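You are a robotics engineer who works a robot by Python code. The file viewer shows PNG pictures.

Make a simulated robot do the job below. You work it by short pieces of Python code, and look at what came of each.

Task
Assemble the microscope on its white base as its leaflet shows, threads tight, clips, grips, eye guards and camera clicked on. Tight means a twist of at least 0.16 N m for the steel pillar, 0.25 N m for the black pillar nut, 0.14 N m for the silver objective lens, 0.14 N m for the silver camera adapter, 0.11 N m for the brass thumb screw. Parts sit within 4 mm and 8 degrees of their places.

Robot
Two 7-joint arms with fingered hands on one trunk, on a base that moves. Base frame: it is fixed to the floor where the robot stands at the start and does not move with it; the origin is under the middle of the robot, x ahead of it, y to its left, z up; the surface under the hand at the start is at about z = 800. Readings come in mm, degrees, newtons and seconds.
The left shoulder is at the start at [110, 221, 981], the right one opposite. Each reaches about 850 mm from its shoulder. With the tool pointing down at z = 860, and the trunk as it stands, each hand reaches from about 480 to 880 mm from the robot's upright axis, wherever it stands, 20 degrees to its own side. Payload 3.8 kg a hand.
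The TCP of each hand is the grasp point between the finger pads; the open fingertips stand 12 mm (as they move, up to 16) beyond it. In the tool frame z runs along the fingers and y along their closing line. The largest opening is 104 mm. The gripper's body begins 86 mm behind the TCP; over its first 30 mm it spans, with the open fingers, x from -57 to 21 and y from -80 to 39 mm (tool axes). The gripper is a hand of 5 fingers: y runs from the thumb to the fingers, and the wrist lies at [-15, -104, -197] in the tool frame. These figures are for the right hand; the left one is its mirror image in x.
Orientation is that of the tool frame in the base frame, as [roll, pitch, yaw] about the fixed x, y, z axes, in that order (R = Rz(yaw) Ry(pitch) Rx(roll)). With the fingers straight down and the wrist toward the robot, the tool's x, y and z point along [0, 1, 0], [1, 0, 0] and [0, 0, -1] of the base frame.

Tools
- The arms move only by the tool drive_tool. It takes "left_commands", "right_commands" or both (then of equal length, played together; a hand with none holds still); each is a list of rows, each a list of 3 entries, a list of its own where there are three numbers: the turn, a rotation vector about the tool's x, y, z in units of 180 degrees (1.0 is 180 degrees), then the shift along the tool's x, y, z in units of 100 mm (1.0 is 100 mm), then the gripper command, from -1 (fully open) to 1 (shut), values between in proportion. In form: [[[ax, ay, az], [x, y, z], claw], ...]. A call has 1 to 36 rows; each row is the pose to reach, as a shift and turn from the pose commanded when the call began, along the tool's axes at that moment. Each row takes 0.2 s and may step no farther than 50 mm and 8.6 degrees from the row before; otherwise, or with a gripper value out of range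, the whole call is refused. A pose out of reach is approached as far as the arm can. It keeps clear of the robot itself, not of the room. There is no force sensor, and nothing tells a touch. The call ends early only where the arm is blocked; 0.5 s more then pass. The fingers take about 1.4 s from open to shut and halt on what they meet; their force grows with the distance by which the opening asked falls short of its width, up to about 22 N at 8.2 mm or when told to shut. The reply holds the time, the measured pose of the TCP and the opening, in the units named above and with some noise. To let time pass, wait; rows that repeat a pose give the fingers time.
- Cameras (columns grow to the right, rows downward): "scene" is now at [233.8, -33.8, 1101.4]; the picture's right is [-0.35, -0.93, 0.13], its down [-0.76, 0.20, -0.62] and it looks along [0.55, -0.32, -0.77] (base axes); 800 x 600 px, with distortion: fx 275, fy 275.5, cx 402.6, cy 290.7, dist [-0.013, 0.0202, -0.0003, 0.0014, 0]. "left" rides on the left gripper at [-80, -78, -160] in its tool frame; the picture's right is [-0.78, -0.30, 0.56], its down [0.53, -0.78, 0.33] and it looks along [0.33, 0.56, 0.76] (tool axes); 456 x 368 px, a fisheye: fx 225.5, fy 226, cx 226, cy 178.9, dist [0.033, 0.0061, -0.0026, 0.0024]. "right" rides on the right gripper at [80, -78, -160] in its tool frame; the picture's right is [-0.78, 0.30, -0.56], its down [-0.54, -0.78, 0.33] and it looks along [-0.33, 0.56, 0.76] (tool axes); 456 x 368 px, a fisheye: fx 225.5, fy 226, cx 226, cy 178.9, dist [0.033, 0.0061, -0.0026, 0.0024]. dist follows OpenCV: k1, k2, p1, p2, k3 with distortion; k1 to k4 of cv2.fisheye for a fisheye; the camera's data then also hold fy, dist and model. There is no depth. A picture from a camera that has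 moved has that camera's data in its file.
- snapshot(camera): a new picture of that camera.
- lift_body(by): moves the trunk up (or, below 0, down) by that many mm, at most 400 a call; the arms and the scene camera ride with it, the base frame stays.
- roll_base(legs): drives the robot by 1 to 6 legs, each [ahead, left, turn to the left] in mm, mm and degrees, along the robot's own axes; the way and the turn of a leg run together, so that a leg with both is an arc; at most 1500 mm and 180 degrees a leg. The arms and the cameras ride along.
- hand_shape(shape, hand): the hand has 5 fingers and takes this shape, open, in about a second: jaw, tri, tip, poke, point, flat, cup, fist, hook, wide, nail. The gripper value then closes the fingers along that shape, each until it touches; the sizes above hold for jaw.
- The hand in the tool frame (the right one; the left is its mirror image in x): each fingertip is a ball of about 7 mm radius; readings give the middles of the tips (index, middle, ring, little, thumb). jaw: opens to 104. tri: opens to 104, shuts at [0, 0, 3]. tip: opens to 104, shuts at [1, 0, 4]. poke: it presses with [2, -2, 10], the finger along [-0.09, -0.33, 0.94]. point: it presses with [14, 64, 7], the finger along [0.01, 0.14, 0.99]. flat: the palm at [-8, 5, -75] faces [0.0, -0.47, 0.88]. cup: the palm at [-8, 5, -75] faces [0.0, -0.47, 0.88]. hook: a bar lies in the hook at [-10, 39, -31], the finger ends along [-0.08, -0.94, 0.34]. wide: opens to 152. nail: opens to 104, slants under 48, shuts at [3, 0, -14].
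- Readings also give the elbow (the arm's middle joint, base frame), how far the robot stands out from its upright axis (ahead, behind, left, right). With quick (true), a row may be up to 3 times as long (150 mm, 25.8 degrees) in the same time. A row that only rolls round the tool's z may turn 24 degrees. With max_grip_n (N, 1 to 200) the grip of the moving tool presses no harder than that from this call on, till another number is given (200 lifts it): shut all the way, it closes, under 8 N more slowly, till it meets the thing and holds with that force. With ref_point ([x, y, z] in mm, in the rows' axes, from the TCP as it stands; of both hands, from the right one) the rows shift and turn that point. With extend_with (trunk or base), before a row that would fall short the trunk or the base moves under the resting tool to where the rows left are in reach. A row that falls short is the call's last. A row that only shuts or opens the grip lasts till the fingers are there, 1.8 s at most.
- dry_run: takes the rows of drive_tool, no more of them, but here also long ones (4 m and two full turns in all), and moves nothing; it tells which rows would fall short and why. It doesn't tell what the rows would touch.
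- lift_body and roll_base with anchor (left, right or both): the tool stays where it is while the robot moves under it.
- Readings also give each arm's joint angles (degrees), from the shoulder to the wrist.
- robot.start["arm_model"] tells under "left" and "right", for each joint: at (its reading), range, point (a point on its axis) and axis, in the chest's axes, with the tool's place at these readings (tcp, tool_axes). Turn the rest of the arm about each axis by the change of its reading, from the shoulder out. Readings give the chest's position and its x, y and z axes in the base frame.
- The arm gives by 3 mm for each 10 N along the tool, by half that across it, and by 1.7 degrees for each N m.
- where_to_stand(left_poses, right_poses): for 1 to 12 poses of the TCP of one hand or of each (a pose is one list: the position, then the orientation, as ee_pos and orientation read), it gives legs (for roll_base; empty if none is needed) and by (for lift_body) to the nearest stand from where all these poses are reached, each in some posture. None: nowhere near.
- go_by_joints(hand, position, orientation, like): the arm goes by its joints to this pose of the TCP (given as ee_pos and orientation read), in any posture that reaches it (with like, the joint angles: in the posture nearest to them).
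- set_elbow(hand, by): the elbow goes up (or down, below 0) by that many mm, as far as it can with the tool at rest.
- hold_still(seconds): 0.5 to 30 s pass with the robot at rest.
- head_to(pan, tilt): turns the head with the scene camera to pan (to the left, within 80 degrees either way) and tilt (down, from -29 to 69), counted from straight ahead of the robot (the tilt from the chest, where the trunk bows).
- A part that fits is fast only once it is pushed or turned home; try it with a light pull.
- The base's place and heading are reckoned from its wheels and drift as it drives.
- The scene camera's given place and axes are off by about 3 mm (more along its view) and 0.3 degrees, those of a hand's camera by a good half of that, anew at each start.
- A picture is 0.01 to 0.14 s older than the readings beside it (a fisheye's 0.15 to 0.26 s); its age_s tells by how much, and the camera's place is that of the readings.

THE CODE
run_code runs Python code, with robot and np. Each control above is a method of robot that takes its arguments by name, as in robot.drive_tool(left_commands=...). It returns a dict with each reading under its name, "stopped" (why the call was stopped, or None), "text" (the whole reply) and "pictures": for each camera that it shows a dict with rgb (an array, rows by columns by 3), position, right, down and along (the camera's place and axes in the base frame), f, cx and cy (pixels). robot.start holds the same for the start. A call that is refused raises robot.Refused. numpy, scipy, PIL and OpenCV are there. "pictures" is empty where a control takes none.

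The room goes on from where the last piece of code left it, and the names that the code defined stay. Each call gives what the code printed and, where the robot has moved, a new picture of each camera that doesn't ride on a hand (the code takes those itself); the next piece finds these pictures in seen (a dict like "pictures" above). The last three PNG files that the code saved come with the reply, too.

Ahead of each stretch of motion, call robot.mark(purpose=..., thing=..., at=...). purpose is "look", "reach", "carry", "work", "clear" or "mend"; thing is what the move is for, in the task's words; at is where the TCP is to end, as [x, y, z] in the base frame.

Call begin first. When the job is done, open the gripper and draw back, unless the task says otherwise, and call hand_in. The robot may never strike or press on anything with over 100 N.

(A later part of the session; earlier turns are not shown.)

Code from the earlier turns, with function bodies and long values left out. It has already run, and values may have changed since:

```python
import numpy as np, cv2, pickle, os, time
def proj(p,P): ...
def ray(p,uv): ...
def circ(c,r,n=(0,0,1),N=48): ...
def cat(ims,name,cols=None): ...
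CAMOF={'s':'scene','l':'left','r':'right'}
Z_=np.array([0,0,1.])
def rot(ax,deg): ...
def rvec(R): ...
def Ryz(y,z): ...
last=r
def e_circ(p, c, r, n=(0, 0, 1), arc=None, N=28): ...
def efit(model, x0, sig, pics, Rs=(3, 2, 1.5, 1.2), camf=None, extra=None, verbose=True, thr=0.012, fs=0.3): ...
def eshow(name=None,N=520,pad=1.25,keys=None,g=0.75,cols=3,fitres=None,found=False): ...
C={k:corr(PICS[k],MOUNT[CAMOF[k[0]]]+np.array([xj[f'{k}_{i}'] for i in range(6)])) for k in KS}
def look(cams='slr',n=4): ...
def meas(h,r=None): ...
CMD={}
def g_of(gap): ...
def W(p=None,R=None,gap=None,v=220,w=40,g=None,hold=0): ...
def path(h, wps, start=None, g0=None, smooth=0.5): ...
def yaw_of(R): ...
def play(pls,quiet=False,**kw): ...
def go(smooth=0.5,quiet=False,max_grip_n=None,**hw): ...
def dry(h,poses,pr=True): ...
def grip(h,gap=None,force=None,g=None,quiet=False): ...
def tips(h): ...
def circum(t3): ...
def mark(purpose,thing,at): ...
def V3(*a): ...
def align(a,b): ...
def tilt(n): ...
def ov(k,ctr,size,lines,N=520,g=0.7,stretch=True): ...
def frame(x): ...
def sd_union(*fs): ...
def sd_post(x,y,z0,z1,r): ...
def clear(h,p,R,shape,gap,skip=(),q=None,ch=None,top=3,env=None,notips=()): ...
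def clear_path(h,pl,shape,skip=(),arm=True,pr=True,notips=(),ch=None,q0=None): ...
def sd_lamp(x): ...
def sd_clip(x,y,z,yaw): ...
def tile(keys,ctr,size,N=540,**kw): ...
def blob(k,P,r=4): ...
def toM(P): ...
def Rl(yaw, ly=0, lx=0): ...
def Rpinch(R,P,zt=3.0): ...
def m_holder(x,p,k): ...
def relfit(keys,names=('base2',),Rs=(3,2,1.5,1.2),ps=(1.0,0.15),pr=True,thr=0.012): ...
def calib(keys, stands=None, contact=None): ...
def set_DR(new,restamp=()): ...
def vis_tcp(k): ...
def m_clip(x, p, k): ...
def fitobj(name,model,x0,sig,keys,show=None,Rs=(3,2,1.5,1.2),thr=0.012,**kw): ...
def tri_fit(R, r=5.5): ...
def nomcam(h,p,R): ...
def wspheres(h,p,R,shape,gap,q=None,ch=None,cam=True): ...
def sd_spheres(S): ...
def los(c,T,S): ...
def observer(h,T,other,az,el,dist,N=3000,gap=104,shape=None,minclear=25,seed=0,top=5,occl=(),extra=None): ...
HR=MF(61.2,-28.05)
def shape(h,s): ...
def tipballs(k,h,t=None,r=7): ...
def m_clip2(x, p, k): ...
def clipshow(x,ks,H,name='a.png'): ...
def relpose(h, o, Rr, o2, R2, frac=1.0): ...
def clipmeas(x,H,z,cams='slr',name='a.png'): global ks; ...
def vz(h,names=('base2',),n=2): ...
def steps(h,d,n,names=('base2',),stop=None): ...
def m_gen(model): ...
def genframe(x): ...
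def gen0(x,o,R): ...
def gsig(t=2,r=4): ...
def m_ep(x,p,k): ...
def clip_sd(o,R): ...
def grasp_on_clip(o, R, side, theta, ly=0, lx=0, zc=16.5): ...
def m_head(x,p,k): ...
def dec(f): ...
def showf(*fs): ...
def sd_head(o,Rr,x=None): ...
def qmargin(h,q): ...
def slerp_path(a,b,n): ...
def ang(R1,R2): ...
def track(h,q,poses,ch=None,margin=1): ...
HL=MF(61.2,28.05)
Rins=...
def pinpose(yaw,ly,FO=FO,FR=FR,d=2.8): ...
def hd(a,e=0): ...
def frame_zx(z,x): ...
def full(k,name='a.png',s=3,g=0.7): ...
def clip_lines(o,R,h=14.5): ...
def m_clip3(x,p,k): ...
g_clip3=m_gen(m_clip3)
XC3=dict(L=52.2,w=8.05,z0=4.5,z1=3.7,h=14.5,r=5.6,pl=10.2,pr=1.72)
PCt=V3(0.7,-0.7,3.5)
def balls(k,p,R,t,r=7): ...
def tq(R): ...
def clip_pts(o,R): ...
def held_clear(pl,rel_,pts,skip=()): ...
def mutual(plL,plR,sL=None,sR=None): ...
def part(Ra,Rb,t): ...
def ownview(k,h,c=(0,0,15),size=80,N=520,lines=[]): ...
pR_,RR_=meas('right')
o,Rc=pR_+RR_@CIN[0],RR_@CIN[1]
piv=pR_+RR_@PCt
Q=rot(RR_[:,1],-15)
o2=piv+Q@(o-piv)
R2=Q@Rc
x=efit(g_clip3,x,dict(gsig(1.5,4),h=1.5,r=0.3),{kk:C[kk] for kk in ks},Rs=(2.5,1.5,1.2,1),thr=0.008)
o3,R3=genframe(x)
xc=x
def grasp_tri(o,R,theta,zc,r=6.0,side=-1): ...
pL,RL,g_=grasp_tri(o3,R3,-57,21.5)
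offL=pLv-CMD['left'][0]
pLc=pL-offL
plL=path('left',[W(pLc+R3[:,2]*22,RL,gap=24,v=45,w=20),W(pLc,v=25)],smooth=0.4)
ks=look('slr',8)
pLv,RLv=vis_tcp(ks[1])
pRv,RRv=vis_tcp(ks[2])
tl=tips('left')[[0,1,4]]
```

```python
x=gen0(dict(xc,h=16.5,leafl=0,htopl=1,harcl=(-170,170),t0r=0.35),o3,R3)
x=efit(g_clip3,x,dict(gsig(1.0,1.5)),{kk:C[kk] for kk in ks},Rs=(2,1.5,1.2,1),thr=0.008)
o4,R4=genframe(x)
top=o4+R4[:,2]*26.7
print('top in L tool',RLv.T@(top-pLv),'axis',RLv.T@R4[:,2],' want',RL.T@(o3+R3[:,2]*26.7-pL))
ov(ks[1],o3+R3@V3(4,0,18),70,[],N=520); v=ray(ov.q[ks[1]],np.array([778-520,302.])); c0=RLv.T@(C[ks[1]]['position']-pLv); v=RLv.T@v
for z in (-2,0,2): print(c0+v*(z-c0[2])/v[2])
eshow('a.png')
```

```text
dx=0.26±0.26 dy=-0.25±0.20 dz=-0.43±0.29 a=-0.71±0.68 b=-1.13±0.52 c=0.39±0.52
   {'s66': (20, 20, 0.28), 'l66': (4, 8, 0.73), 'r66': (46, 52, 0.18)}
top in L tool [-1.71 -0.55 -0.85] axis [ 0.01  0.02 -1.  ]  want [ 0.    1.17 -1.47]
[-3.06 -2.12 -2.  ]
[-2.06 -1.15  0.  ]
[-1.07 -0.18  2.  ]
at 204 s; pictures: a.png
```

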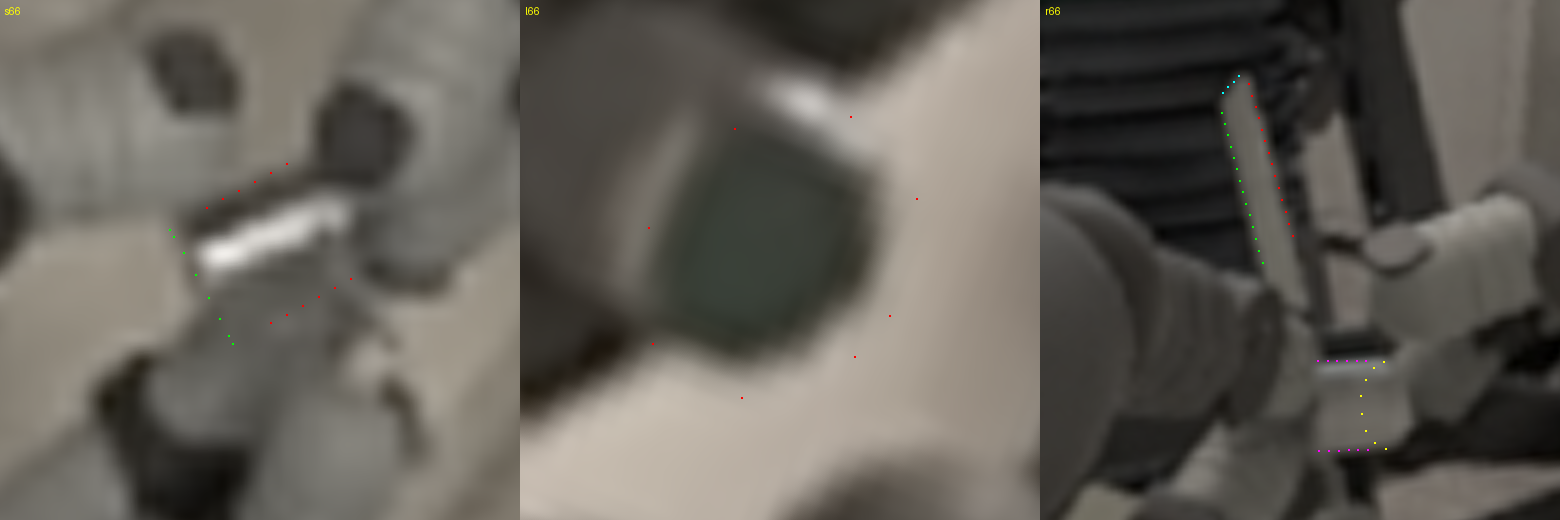

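```python
p,R=CMD['left']
go(left=[W(p+R@V3(-1.9,-2.0,2.0),gap=15,v=10)],smooth=0.2)
grip('left',force=7)
print(tips('left')[[0,1,4]],circum(tips('left')[[0,1,4]]),tips('right')[[0,4]])
ks=look('slr',6)
cat([ov(k,o3+R3@V3(4,0,18),90,L,N=520) for k in ks for L in [[]]],'a.png',cols=3)
```

```text
l t 205.7 p [586.64  35.29 932.71] z [0.145, -0.942, 0.302] yaw -104.1 err [-1.49 -1.14  0.92] [ 0.01 -0.02 -0.12] gap 15.7 q [81, 54, -104, 116, -22, 10, -86] elb [448, 544, 1092]
l t 206.4 p [586.54  35.49 932.51] z [0.145, -0.942, 0.302] yaw -104.1 err [-1.59 -0.95  0.72] [ 0.01 -0.02 -0.12] gap 11.9 q [81, 54, -104, 116, -22, 10, -86] elb [444, 540, 1094]
[[-9.3 11.8  3.3]
 [ 7.9 11.5  3. ]
 [-0.7 -9.1  1.5]] (array([-0.85,  3.06]), np.float64(12.158634488368056)) [[ 3.1  7.9  3.6]
 [-0.7 -6.9  2.9]]
at 206 s; pictures: scene, a.png
```

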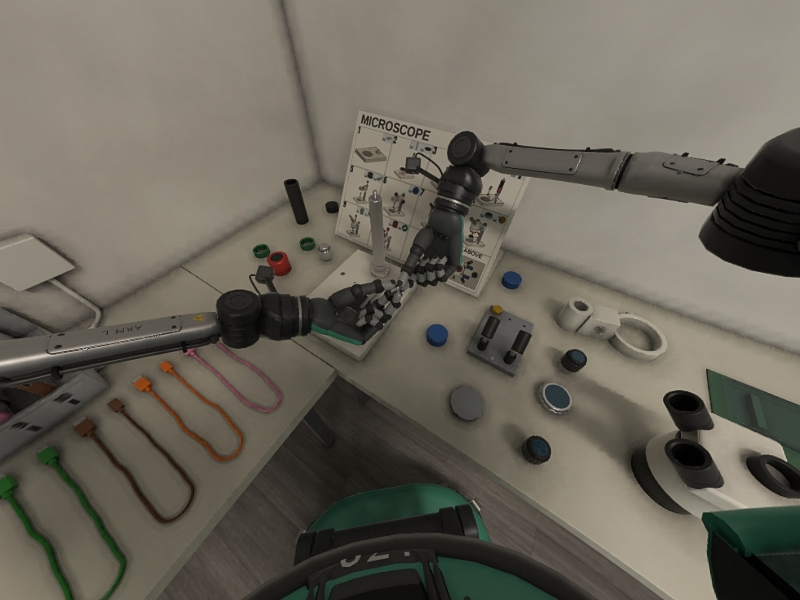

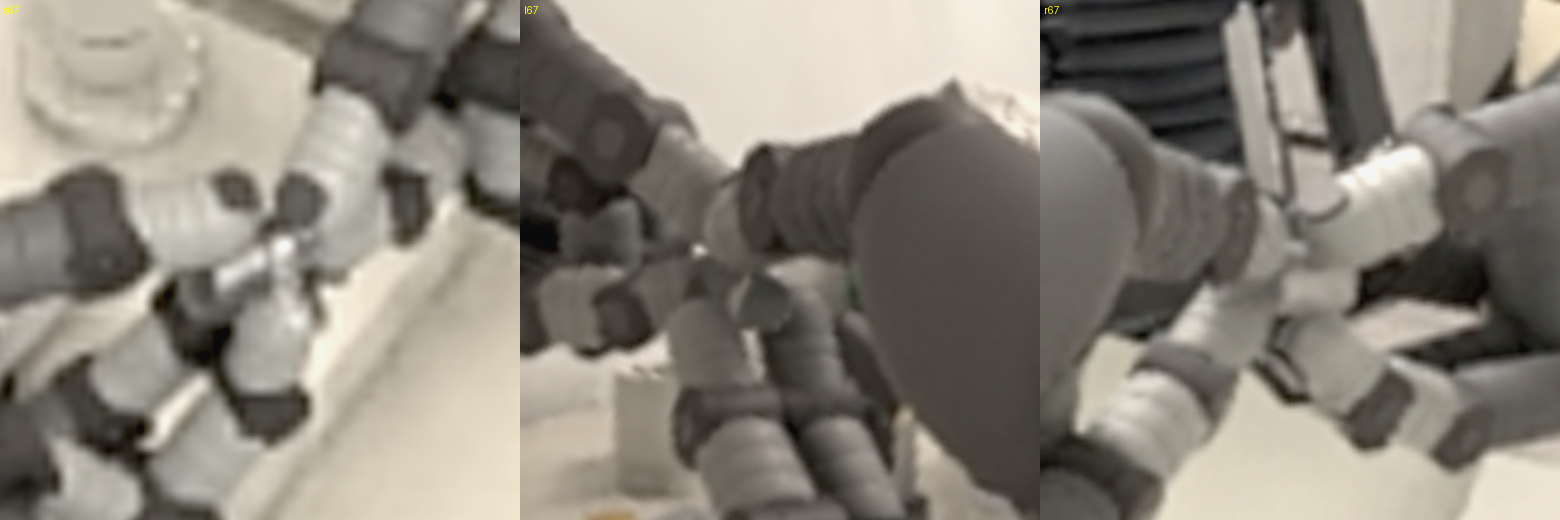

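```python
pLv,RLv=meas('left')
CL=(RL.T@(o3-pL)+V3(0,1.5,-0.5),RL.T@R3)   # clip in the left tool (rough)
def pose_held(rel_,o,R): 
    Rt=R@rel_[1].T; return o-Rt@rel_[0],Rt
pI,RI=pose_held(CL,HL+V3(0,0,12),Rins); print(pI,yaw_of(RI))
qI,e=track('left',np.array(last['left_joint angles']),slerp_path(CMD['left'],(pI,RI),10)); print(qI.round(),e)
oth=wspheres('left',pI-V3(0,0,8),RI,'tri',10,q=qI)
obs=observer('right',HL+V3(0,0,8),oth,(-170,-85),(10,35),(170,280),N=5000,gap=30,occl=('pillar','clipR'),top=6)
```

```text
[717.19  89.97 858.51] 10.399999999999977
[ 129.   -2. -146.   93.  -98.   45.  -65.] 0.06945657389144243
0 5.5 [561.  69. 896.] z [-0.18  0.98  0.05] y [-0.34 -0.01 -0.94] uv [52. 89.] az el d [-100.   32.  195.] (43.0, 'base', 'index')
1 5.76 [572.  85. 906.] z [-0.22  0.94  0.28] y [-0.02  0.28 -0.96] uv [141.  35.] az el d [-102.   34.  197.] (28.5, 'base', 'index')
2 5.85 [586.  55. 886.] z [ 0.25  0.97 -0.05] y [-0.51  0.09 -0.86] uv [ 75. 181.] az el d [-108.   21.  244.] (27.1, 'leaflet', 'cam')
3 6.07 [624.  71. 907.] z [0.31 0.92 0.24] y [-0.1   0.29 -0.95] uv [152. 119.] az el d [-107.   24.  241.] (31.7, 'other', 'tipT')
4 6.12 [600.  67. 937.] z [-0.07  0.94  0.32] y [-0.03  0.32 -0.95] uv [168.  56.] az el d [-98.  33. 234.] (27.8, 'other', 'tipT')
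5 6.25 [601.  73. 898.] z [-0.01  0.99  0.14] y [ 0.14  0.14 -0.98] uv [160.  91.] az el d [-104.   34.  235.] (31.5, 'base', 'index')
at 206 s; pictures: none, as the robot has not moved
```

```python
pL0,RL0=CMD['left']; pR0,RR0=CMD['right']
print(ang(RL0,RI))
wL=[W(pL0-RL0[:,2]*30,v=60),W(V3(640,120,950),part(RL0,RI,0.35),v=130,w=40),W(V3(700,105,915),part(RL0,RI,0.85),v=130,w=40),W(pI+V3(0,0,12),RI,v=100,w=40),W(pI,v=50)]
plL=path('left',wL,smooth=0.6)
pO,RO=obs[2][1]+V3(-14,-22,2),obs[2][2]
wR=[W(pR0-RR0[:,2]*14+V3(0,-8,0),v=40),W(pR0+V3(0,-22,-5),part(RR0,RO,0.3),v=40,w=20),W(pO,RO,v=50,w=20)]
plR=path('right',wR,smooth=0.6,g0=g_of(24))
clear_path('left',plL,'tri'); held_clear(plL,CL,clip_pts); clear_path('right',plR,'tip'); mutual(plL[4:],plR[4:])
dry('left',plL); dry('right',plR)
c=nomcam('right',pO,RO); print(c['position'],proj(c,HL[None]),los(c['position'],HL+V3(0,0,5),wspheres('right',pO,RO,'tip',24,cam=False)),los(c['position'],HL+V3(0,0,5),oth))
```

```text
133.31700768459837
left clear [(25.5, 'base', 'tipM', 23), (26.9, 'plate', 'tipT', 23), (28.5, 'pillar', 'palm', 22), (38.8, 'clipR', 'tipT', 23), (47.5, 'desk', 'tipM', 23)] ik 0.0 rows 24
held [(11.8, 'base', 23), (22.1, 'plate', 23), (33.8, 'desk', 23), (50.3, 'clipR', 21)]
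right clear [(16.2, 'leaflet', 'cam', 15), (34.7, 'lamp1', 'wrist', 20), (34.8, 'blue1', 'index', 20), (50.8, 'base', 'tipI', 20), (50.8, 'desk', 'index', 20)] ik 0.1 rows 21
mutual (58.1, 0, (np.int64(21), np.int64(21)))
left dry: every row is in reach
right dry: every row is in reach
[ 636.76 -147.83  921.06] [[ 68.99 180.71]] 60.15250916292227 14.797811138452605
at 206 s; pictures: scene
```

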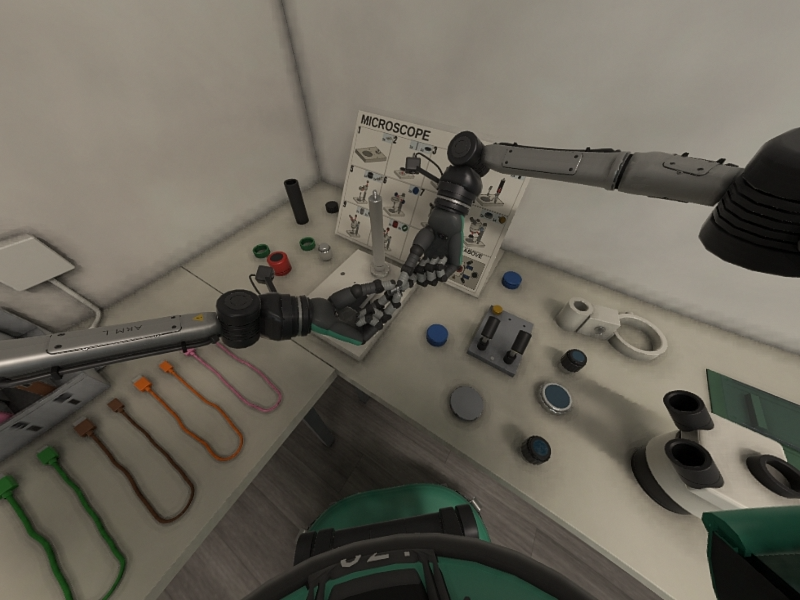

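```python
wR=[W(pR0-RR0[:,2]*12+V3(-3,-8,0),v=40),W(pR0+V3(-28,-16,-10),part(RR0,RO,0.35),v=45,w=20),W(pO+V3(-4,0,0),RO,v=50,w=20)]
plR=path('right',wR,smooth=0.6,g0=g_of(24))
o_=clear_path('right',plR,'tip')
assert o_[0][0]>22
mark('carry','stage clip',pI)
grip('right',gap=24)
print(tips('left')[[0,1,4]])
k=look('r',4)[0]; a=ov(k,o3+R3@V3(4,0,18),90,[],N=520)
tl=tips('left')[[0,1,4]]
if circum(tl)[1]>10.5:
    play({'left':plL,'right':plR})
ks=look('slr',6); print(ks,tips('left')[[0,1,4]])
cat([a]+[ov(k,HL+V3(-8,8,18),100,[],N=520) for k in ks],'a.png',cols=2)
```

```text
right clear [(22.7, 'leaflet', 'cam', 16), (28.3, 'lamp1', 'palm', 11), (34.8, 'blue1', 'index', 20), (50.8, 'desk', 'index', 20), (52.2, 'pillar', 'cam', 0)] ik 0.1 rows 21
r t 208.0 p [590.47  14.89 938.41] z [-0.582, 0.771, -0.259] yaw -78.8 err [ 0.74 -0.11 -0.13] [ 0.08  0.09 -0.26] gap 22.3 q [99, 36, -103, 78, 132, -87, 86] elb [403, -269, 1158]
[[-9.2  9.8  3.6]
 [ 8.6  9.7  2.9]
 [-0.7 -9.1  1.5]]
l t 213.2 p [717.27  90.37 858.61] z [-0.003, -0.001, -1.0] yaw 10.6 err [0.08 0.4  0.1 ] [-0.04  0.2   0.18] gap 6.9 q [114, 13, -127, 92, -114, 63, -71] elb [521, 355, 1226]
r t 213.2 p [567.54  33.86 886.91] z [0.254, 0.966, -0.046] yaw 169.7 err [-0.28  0.69 -0.88] [ 0.05 -0.21 -0.02] gap 22.3 q [92, 58, -110, 105, 145, -49, 125] elb [318, -342, 1130]
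['s69', 'l69', 'r69'] [[-7.2 10.   4. ]
 [ 8.5 10.3  3.8]
 [ 0.1 -7.9  1.9]]
at 213 s; pictures: scene, a.png
```

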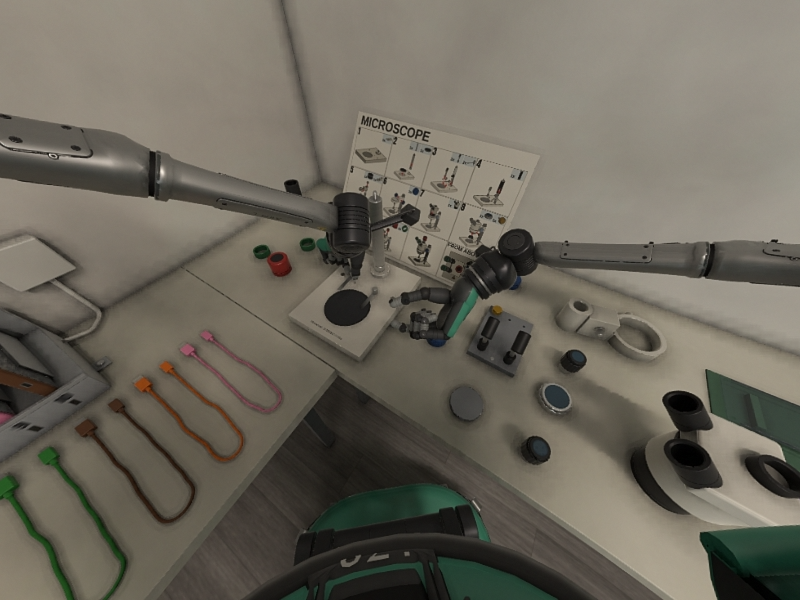

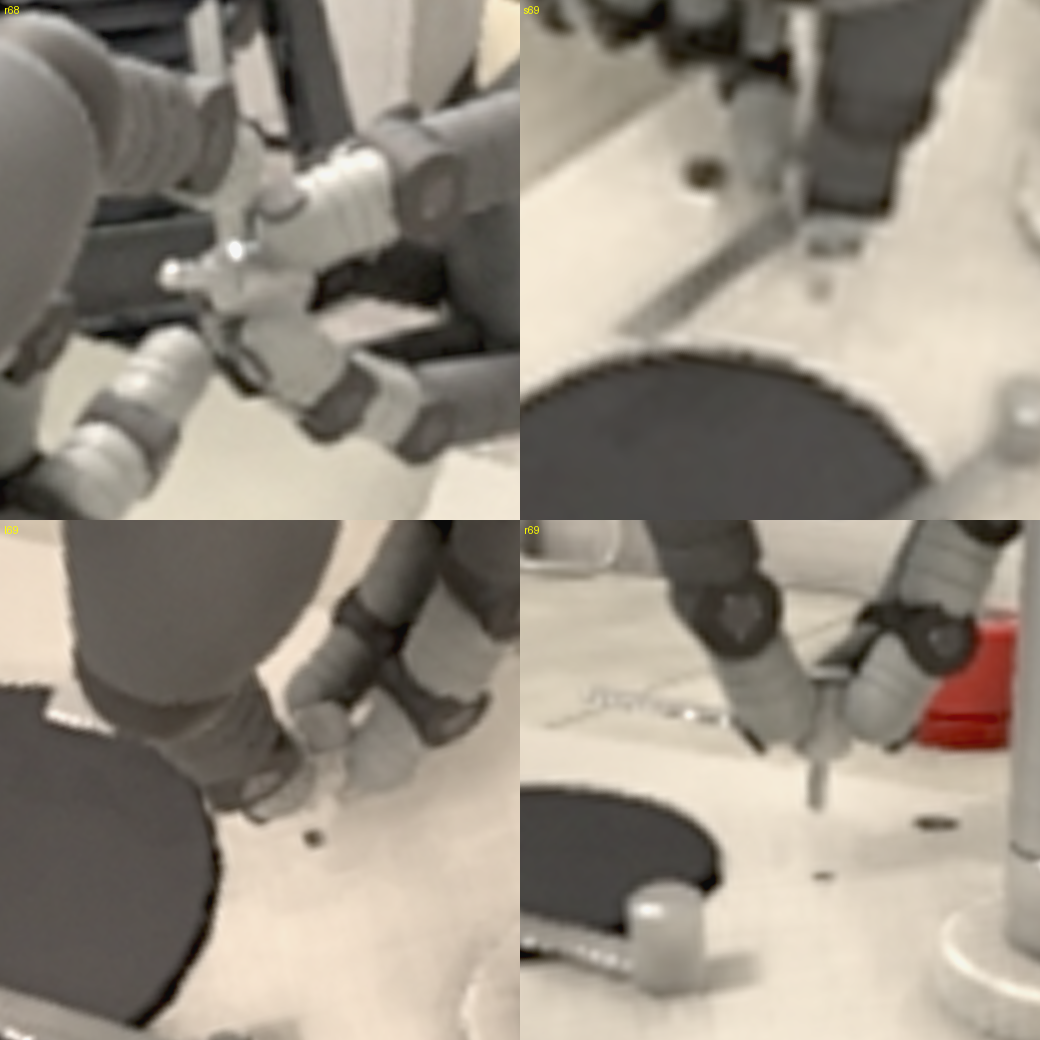

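```python
relfit([ks[0]],names=('base2','holder','ep2','blue1'));relfit(ks[1:],names=('base2','pillar'))
cat([ov(k,HL+V3(0,0,14),45,[circ(HL,1.9,Z_,16)],N=520) for k in ks]+[ov(k,HL+V3(-14,14,20),90,clip_lines(HL+V3(0,0,12),Rins,16.5),N=520) for k in ks],'a.png',cols=3)
```

```text
s69 [ 0.53  0.68 -0.25  0.07 -0.05  0.  ] n 227 / 267 med 0.11
l69 [ 0.33 -0.13 -2.57  0.03 -0.02  0.12] n 65 / 180 med 0.09
r69 [-0.25 -0.1  -2.37 -0.04  0.04 -0.  ] n 99 / 180 med 0.12
at 213 s; pictures: a.png
```

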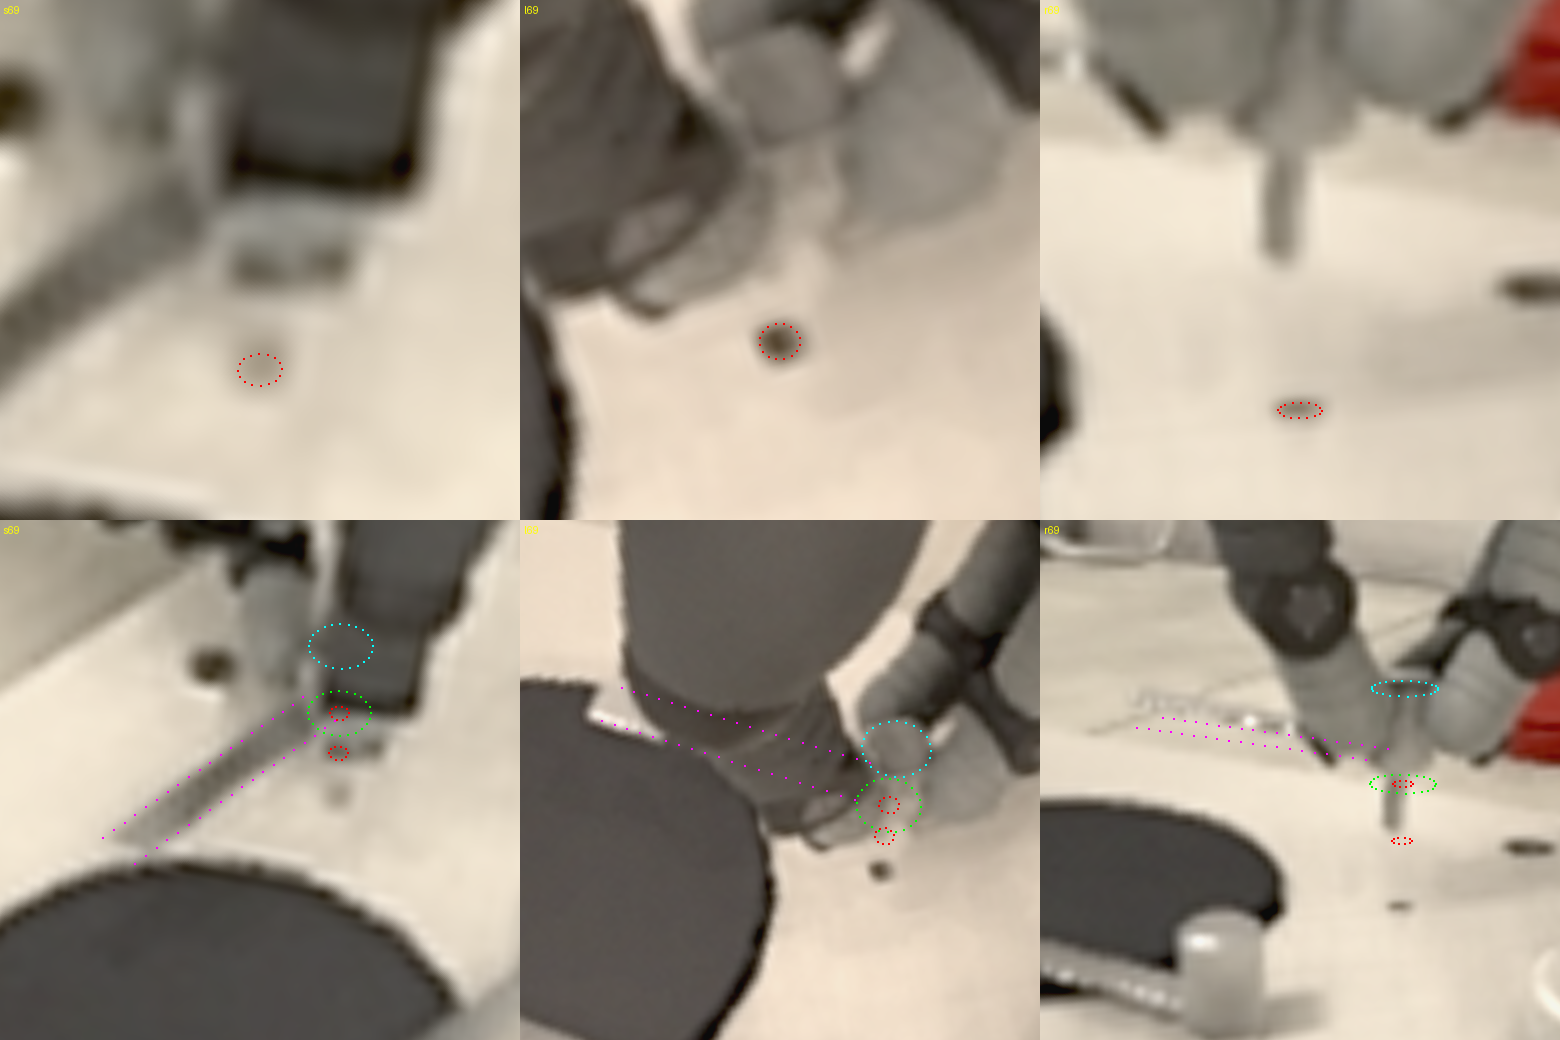

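```python
def m_clip4(x,p,k):
    E=m_clip3(x,p,k); o,Rr=frame(x); n=Rr[:,2]
    on=lambda s,d=1:x.get(s+k,x.get(s+k[0],x.get(s,d)))
    if on('tip',0): E.append(e_circ(p,o,x['pr']*0.85,n,arc=(-30,30),N=6))
    return E
g_clip4=m_gen(m_clip4)
XC4=dict(XC3,h=14,r=5.6,pl=10.6,pinr=1,tipr=1,pinr_r=(1.5,8.5),hbotr=1,barcr=(-50,50),htopr=1,harcr=(-50,50),leafr=0,htopl=1,harcl=(-120,120),t0l=0.82,t0s=0.12,ends=1)
x=gen0(XC4,HL+V3(-1.5,0.5,14),rot([0,1,0],1.5)@Rins)
x=efit(g_clip4,x,dict(gsig(1.5,3),h=1,r=0.4,pl=0.5,L=0.3),{kk:C[kk] for kk in ks},Rs=(2.5,1.5,1.2,1),thr=0.008)
o5,R5=genframe(x); print(o5-HL,tilt(R5[:,2]),np.degrees(np.arctan2(R5[1,0],R5[0,0])))
eshow('a.png')
```

```text
L=52.31±0.19 h=13.87±0.22 r=5.65±0.18 pl=10.73±0.23 dx=-0.42±0.21 dy=-0.57±0.39 dz=0.77±0.22 a=-0.37±0.94 b=2.23±0.80 c=4.07±0.45
   {'s69': (32, 32, 0.09), 'l69': (32, 40, 0.14), 'r69': (30, 31, 0.09)}
[-1.92 -0.07 14.77] {'tx': np.float64(3.7078886533723634), 'ty': np.float64(0.5595611475218587)} 137.40255933570023
at 213 s; pictures: a.png
```

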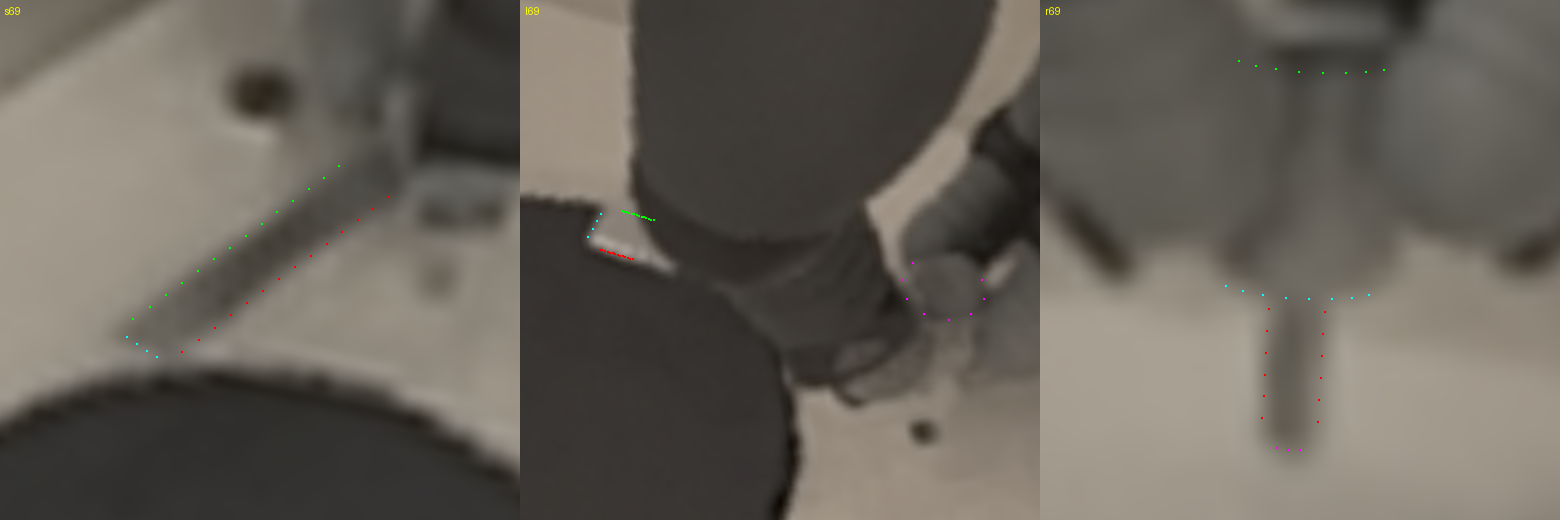

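```python
xc4=x
p,R=relpose('left',o5,R5,HL+V3(0,0,2.5),Rins)
go(left=[W(p,R,v=20,w=10)],smooth=0.4)
def measclip(z,H=HL):
    global ks,x,o5,R5
    ks=look('slr',8)
    relfit([ks[0]],names=('base2','holder','ep2','blue1'),pr=False);relfit(ks[1:],names=('base2','pillar'),pr=False)
    x=gen0(xc4,H+V3(0,0,z),Rins)
    x=efit(g_clip4,x,dict(gsig(1.0,2)),{kk:C[kk] for kk in ks},Rs=(2,1.5,1.2,1),thr=0.008)
    o5,R5=genframe(x); print(o5-H,tilt(R5[:,2]),np.degrees(np.arctan2(R5[1,0],R5[0,0])))
    cat([ov(k,H+V3(0,0,8),40,L,N=500) for L in ([],[circ(H,1.9,Z_,16)]+clip_lines(o5,R5,14.4)) for k in ks],'a.png',cols=3)
measclip(2.5)
```

```text
l t 214.7 p [717.57  89.37 847.11] z [0.063, 0.005, -0.998] yaw 6.6 err [-0.08 -0.61  0.97] [0.   0.15 0.24] gap 6.9 q [114, 13, -129, 95, -121, 61, -68] elb [519, 354, 1221]
dx=0.37±0.21 dy=0.34±0.30 dz=-0.63±0.15 a=-0.23±0.61 b=1.27±0.64 c=0.28±0.40
   {'s70': (32, 32, 0.1), 'l70': (30, 40, 0.13), 'r70': (29, 31, 0.2)}
[0.37 0.34 1.87] {'tx': np.float64(1.2739376504984525), 'ty': np.float64(0.2330869972884749)} 133.67133415772363
at 215 s; pictures: scene, a.png
```

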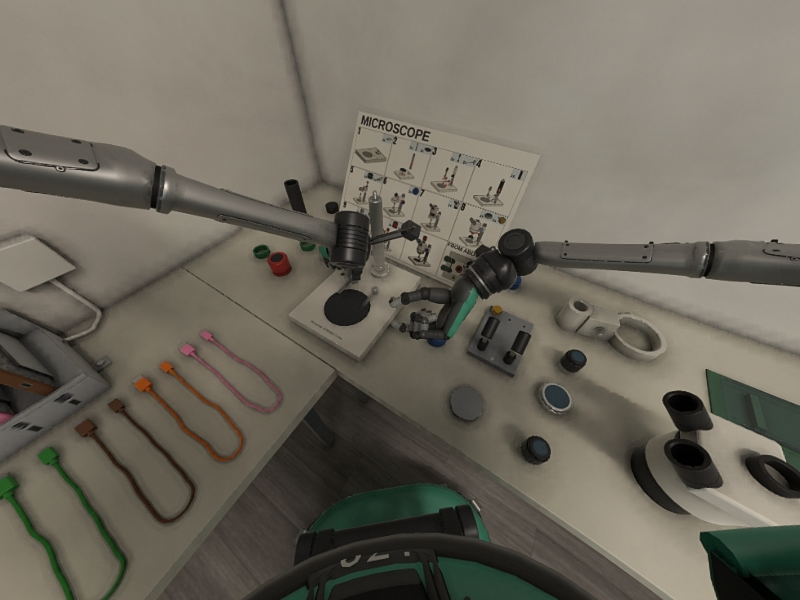

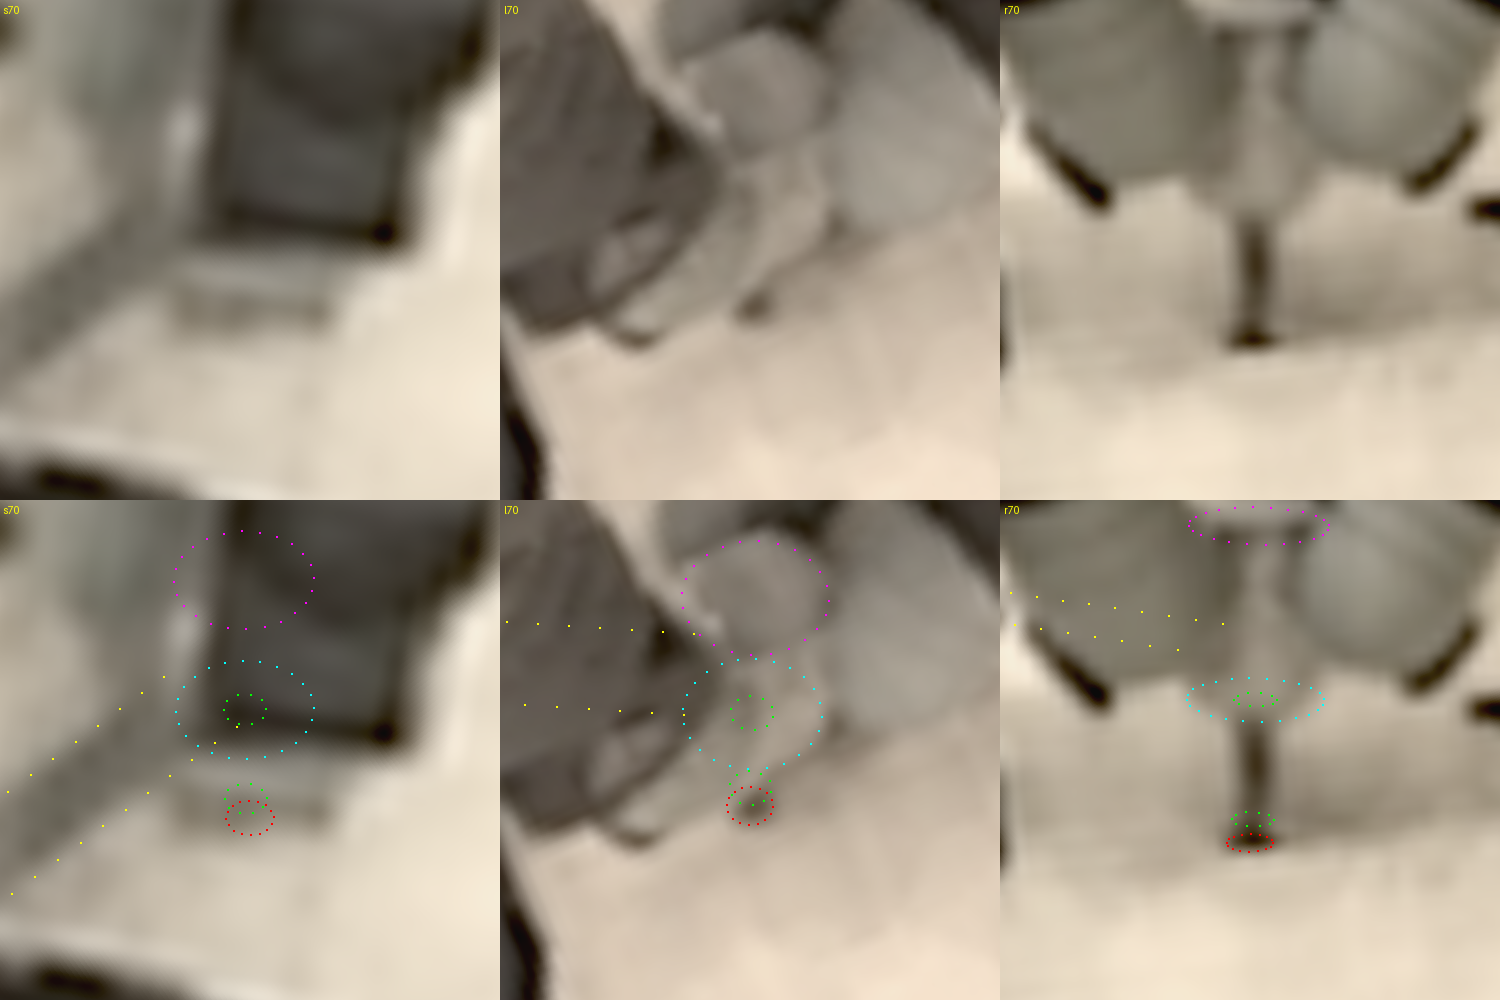

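```python
mark('work','stage clip',CMD['left'][0]-V3(0,0,14))
off0=vis_tcp(ks[1])[0]-CMD['left'][0]; print(off0)
p,R=relpose('left',o5,R5,V3(HL[0]+0.08,HL[1]+0.1,HL[2]+0.8),Rins,frac=0.7)
play({'left':[(p,R,1),(p-V3(0,0,1.6),R,1),(p-V3(0,0,3.2),R,1),(p-V3(0,0,4.8),R,1)]})
measclip(-4); print(vis_tcp(ks[1])[0]-CMD['left'][0], tips('left')[[0,1,4]])
```

```text
[-0.95 -0.13  1.93]
l t 215.9 p [716.47  89.06 840.31] z [0.081, 0.009, -0.997] yaw 6.0 err [-0.53 -0.62  0.08] [ 0.06 -0.04 -0.16] gap 8.0 q [112, 13, -128, 95, -125, 62, -67] elb [519, 359, 1214]
dx=-0.17±0.23 dy=-0.98±0.30 dz=1.75±0.20 a=-0.12±0.69 b=-2.99±0.81 c=2.10±0.44
   {'s71': (32, 32, 0.14), 'l71': (37, 40, 0.37), 'r71': (24, 31, 0.17)}
[-0.17 -0.98 -2.25] {'tx': np.float64(-2.9914878058738736), 'ty': np.float64(0.0681113543464423)} 135.4647678336366
[-0.87  0.16  1.12] [[-8.2  9.7  2.8]
 [ 8.5 10.3  3.8]
 [-0.9 -8.5  2.3]]
at 216 s; pictures: scene, a.png
```

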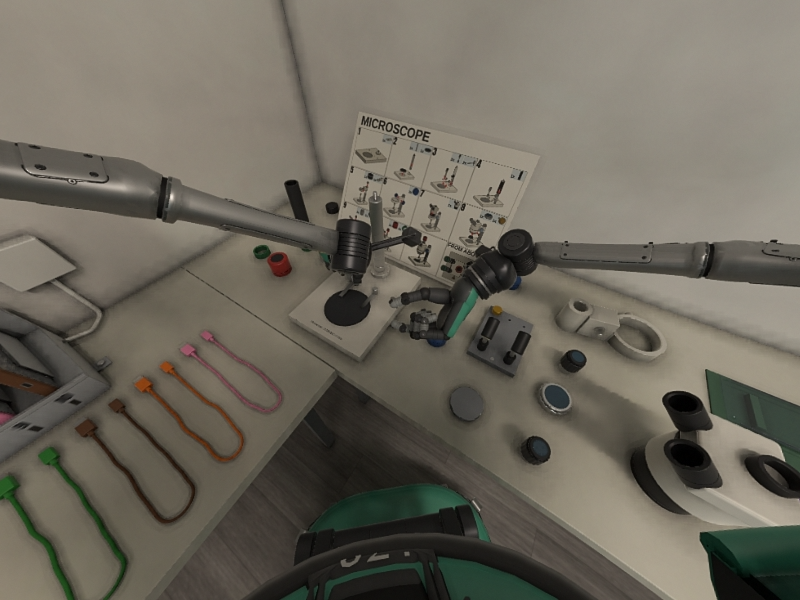

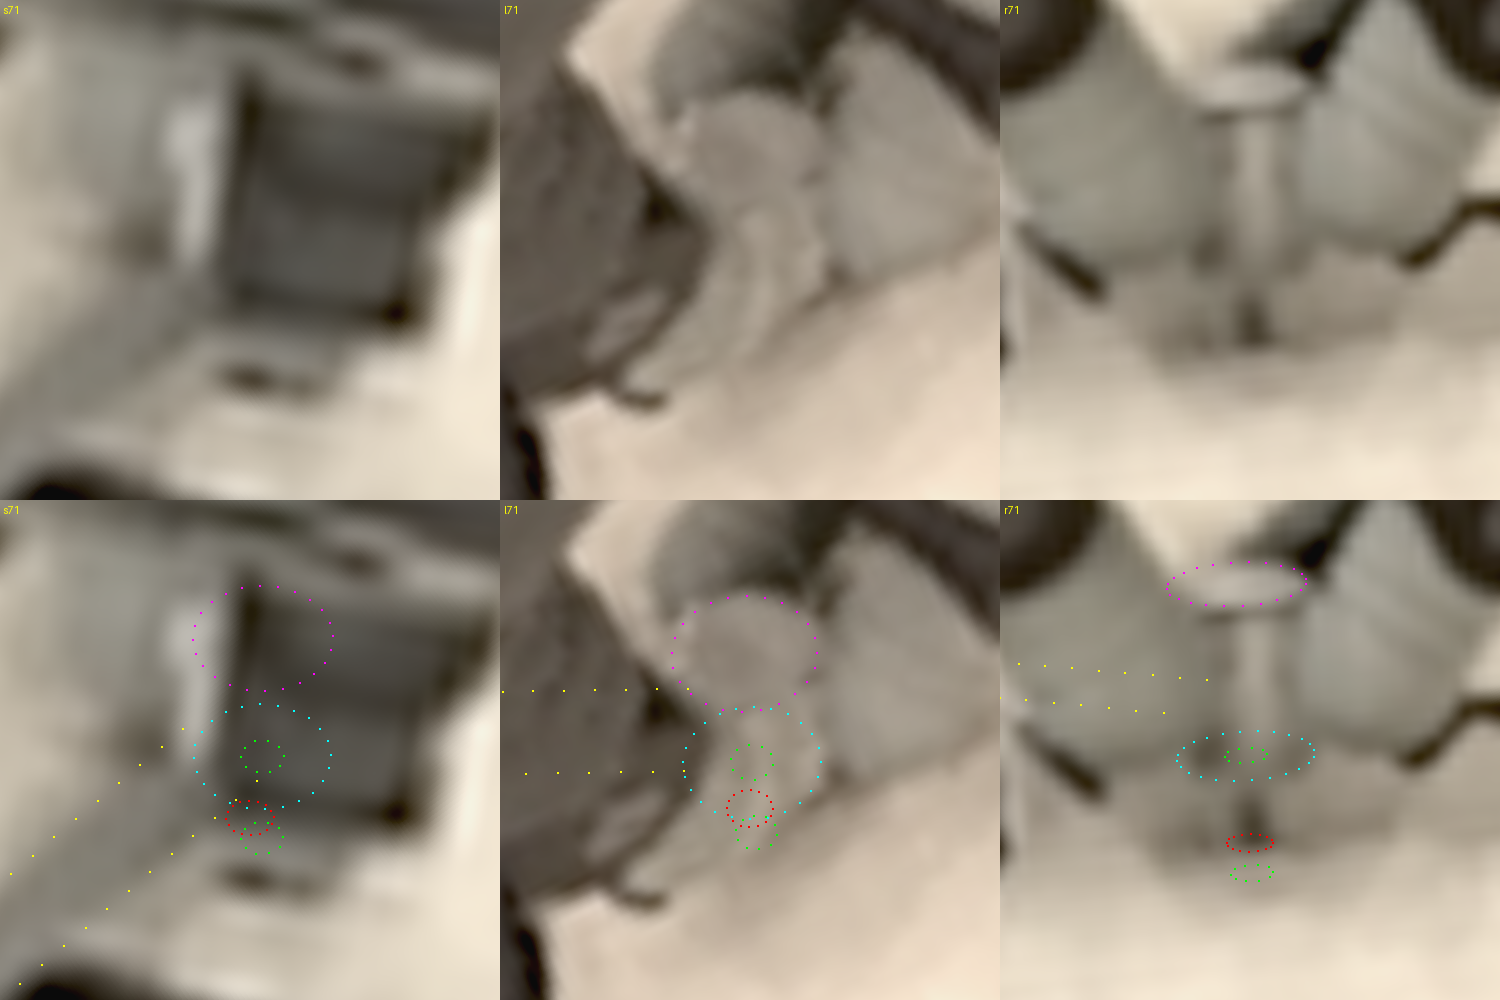

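```python
p,R=CMD['left']
play({'left':[(p,R,1),(p-V3(0,0,1.7),R,1),(p-V3(0,0,3.4),R,1)]},max_grip_n=14)
pv,k=vz('left',('base2','pillar')); print(pv-CMD['left'][0])
o_=steps('left',V3(0,0,-2.0),3,names=('base2','pillar'),stop=lambda e:e[2]>5.5)
ks=look('r',8); relfit(ks,names=('base2','pillar'),pr=False)
cat([ov(ks[0],H+V3(0,0,8),40,clip_lines(H-V3(0,0,10.2),Rins,14.4) if L else [],N=400) for L in (0,1) for H in (HL,HR)],'a.png',cols=2); print(tips('left')[[0,1,4]])
```

```text
l t 216.9 p [716.47  88.46 839.71] z [0.082, 0.007, -0.997] yaw 6.0 err [-0.53 -1.22  2.88] [-0.04 -0.05 -0.16] gap 7.9 q [112, 13, -129, 95, -125, 62, -67] elb [521, 356, 1215]
[-0.94  0.42  2.18]
  cmd [717.    89.69 834.83] vis [716.07  90.16 838.09] give [-0.93  0.48  3.27] read [-0.18 -0.31  1.68]
  cmd [717.    89.69 832.83] vis [716.48  90.43 835.43] give [-0.52  0.74  2.6 ] read [-0.23  0.53  3.13]
  cmd [717.    89.69 830.83] vis [716.44  89.9  834.83] give [-0.56  0.21  4.01] read [-0.19 -0.65  3.69]
[[-9.6  7.9  3.4]
 [ 9.4  8.7  3. ]
 [-1.  -6.7  2.2]]
at 219 s; pictures: scene, a.png
```

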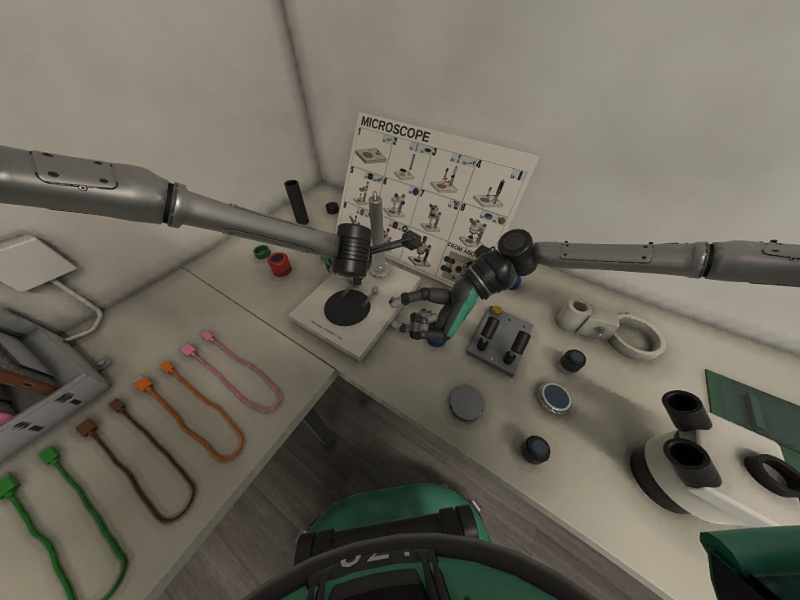

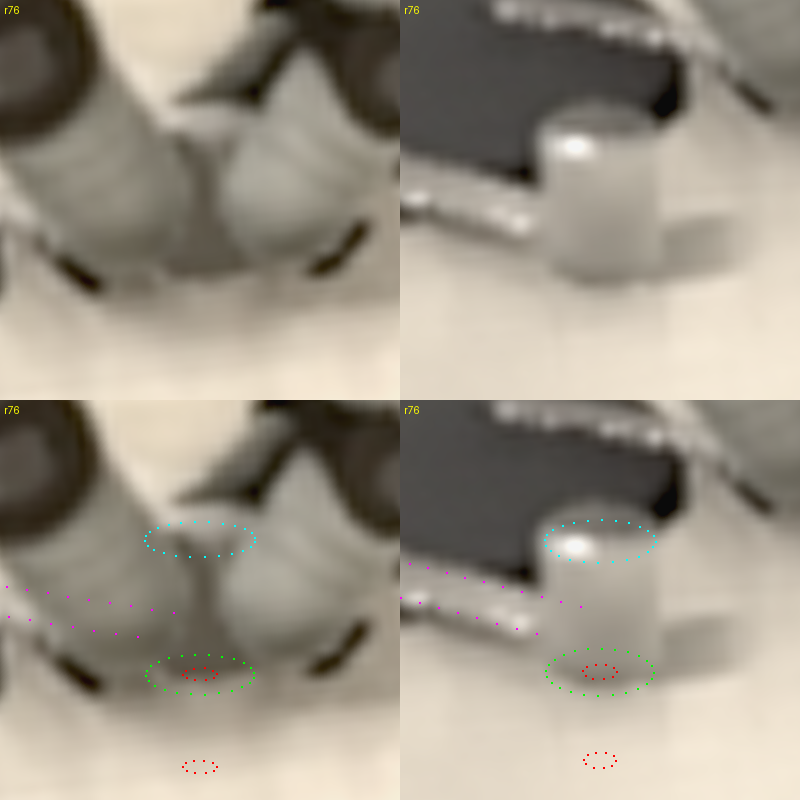

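```python
o_=steps('left',V3(0,0,-2.2),1,names=('base2','pillar'))
k1=look('r',8)[0]; relfit([k1],names=('base2','pillar'),pr=False)
zs=o_[-1][1][2]
p,R=CMD['left']; zt=zs-1.4+1.6   # free height plus a light pull
play({'left':[(V3(p[0],p[1],(p[2]+zt)/2),R,1),(V3(p[0],p[1],zt),R,1)]})
pv,k=vz('left',('base2','pillar')); print(pv,pv-CMD['left'][0])
k2=look('r',8)[0]; relfit([k2],names=('base2','pillar'),pr=False)
cat([ov(k,H+V3(0,0,8),30,clip_lines(H-V3(0,0,10.2),Rins,15.4) if L else [],N=400) for L in (0,1) for k,H in ((k1,HL),(k2,HL),(k2,HR))],'a.png',cols=3); print(tips('left')[[0,1,4]])
```

```text
cmd [717.    89.69 828.63] vis [716.36  90.09 834.59] give [-0.65  0.4   5.96] read [-0.21 -0.82  6.27]
l t 219.7 p [716.47  88.76 834.71] z [0.08, 0.01, -0.997] yaw 6.0 err [-0.53 -0.92 -0.08] [ 0.15  0.07 -0.16] gap 7.3 q [112, 13, -129, 95, -125, 62, -67] elb [522, 356, 1209]
[716.44  89.82 834.57] [-0.56  0.13 -0.22]
[[-9.6  7.9  3.4]
 [10.1  9.3  3.6]
 [-1.1 -6.9  1.5]]
at 220 s; pictures: scene, a.png
```

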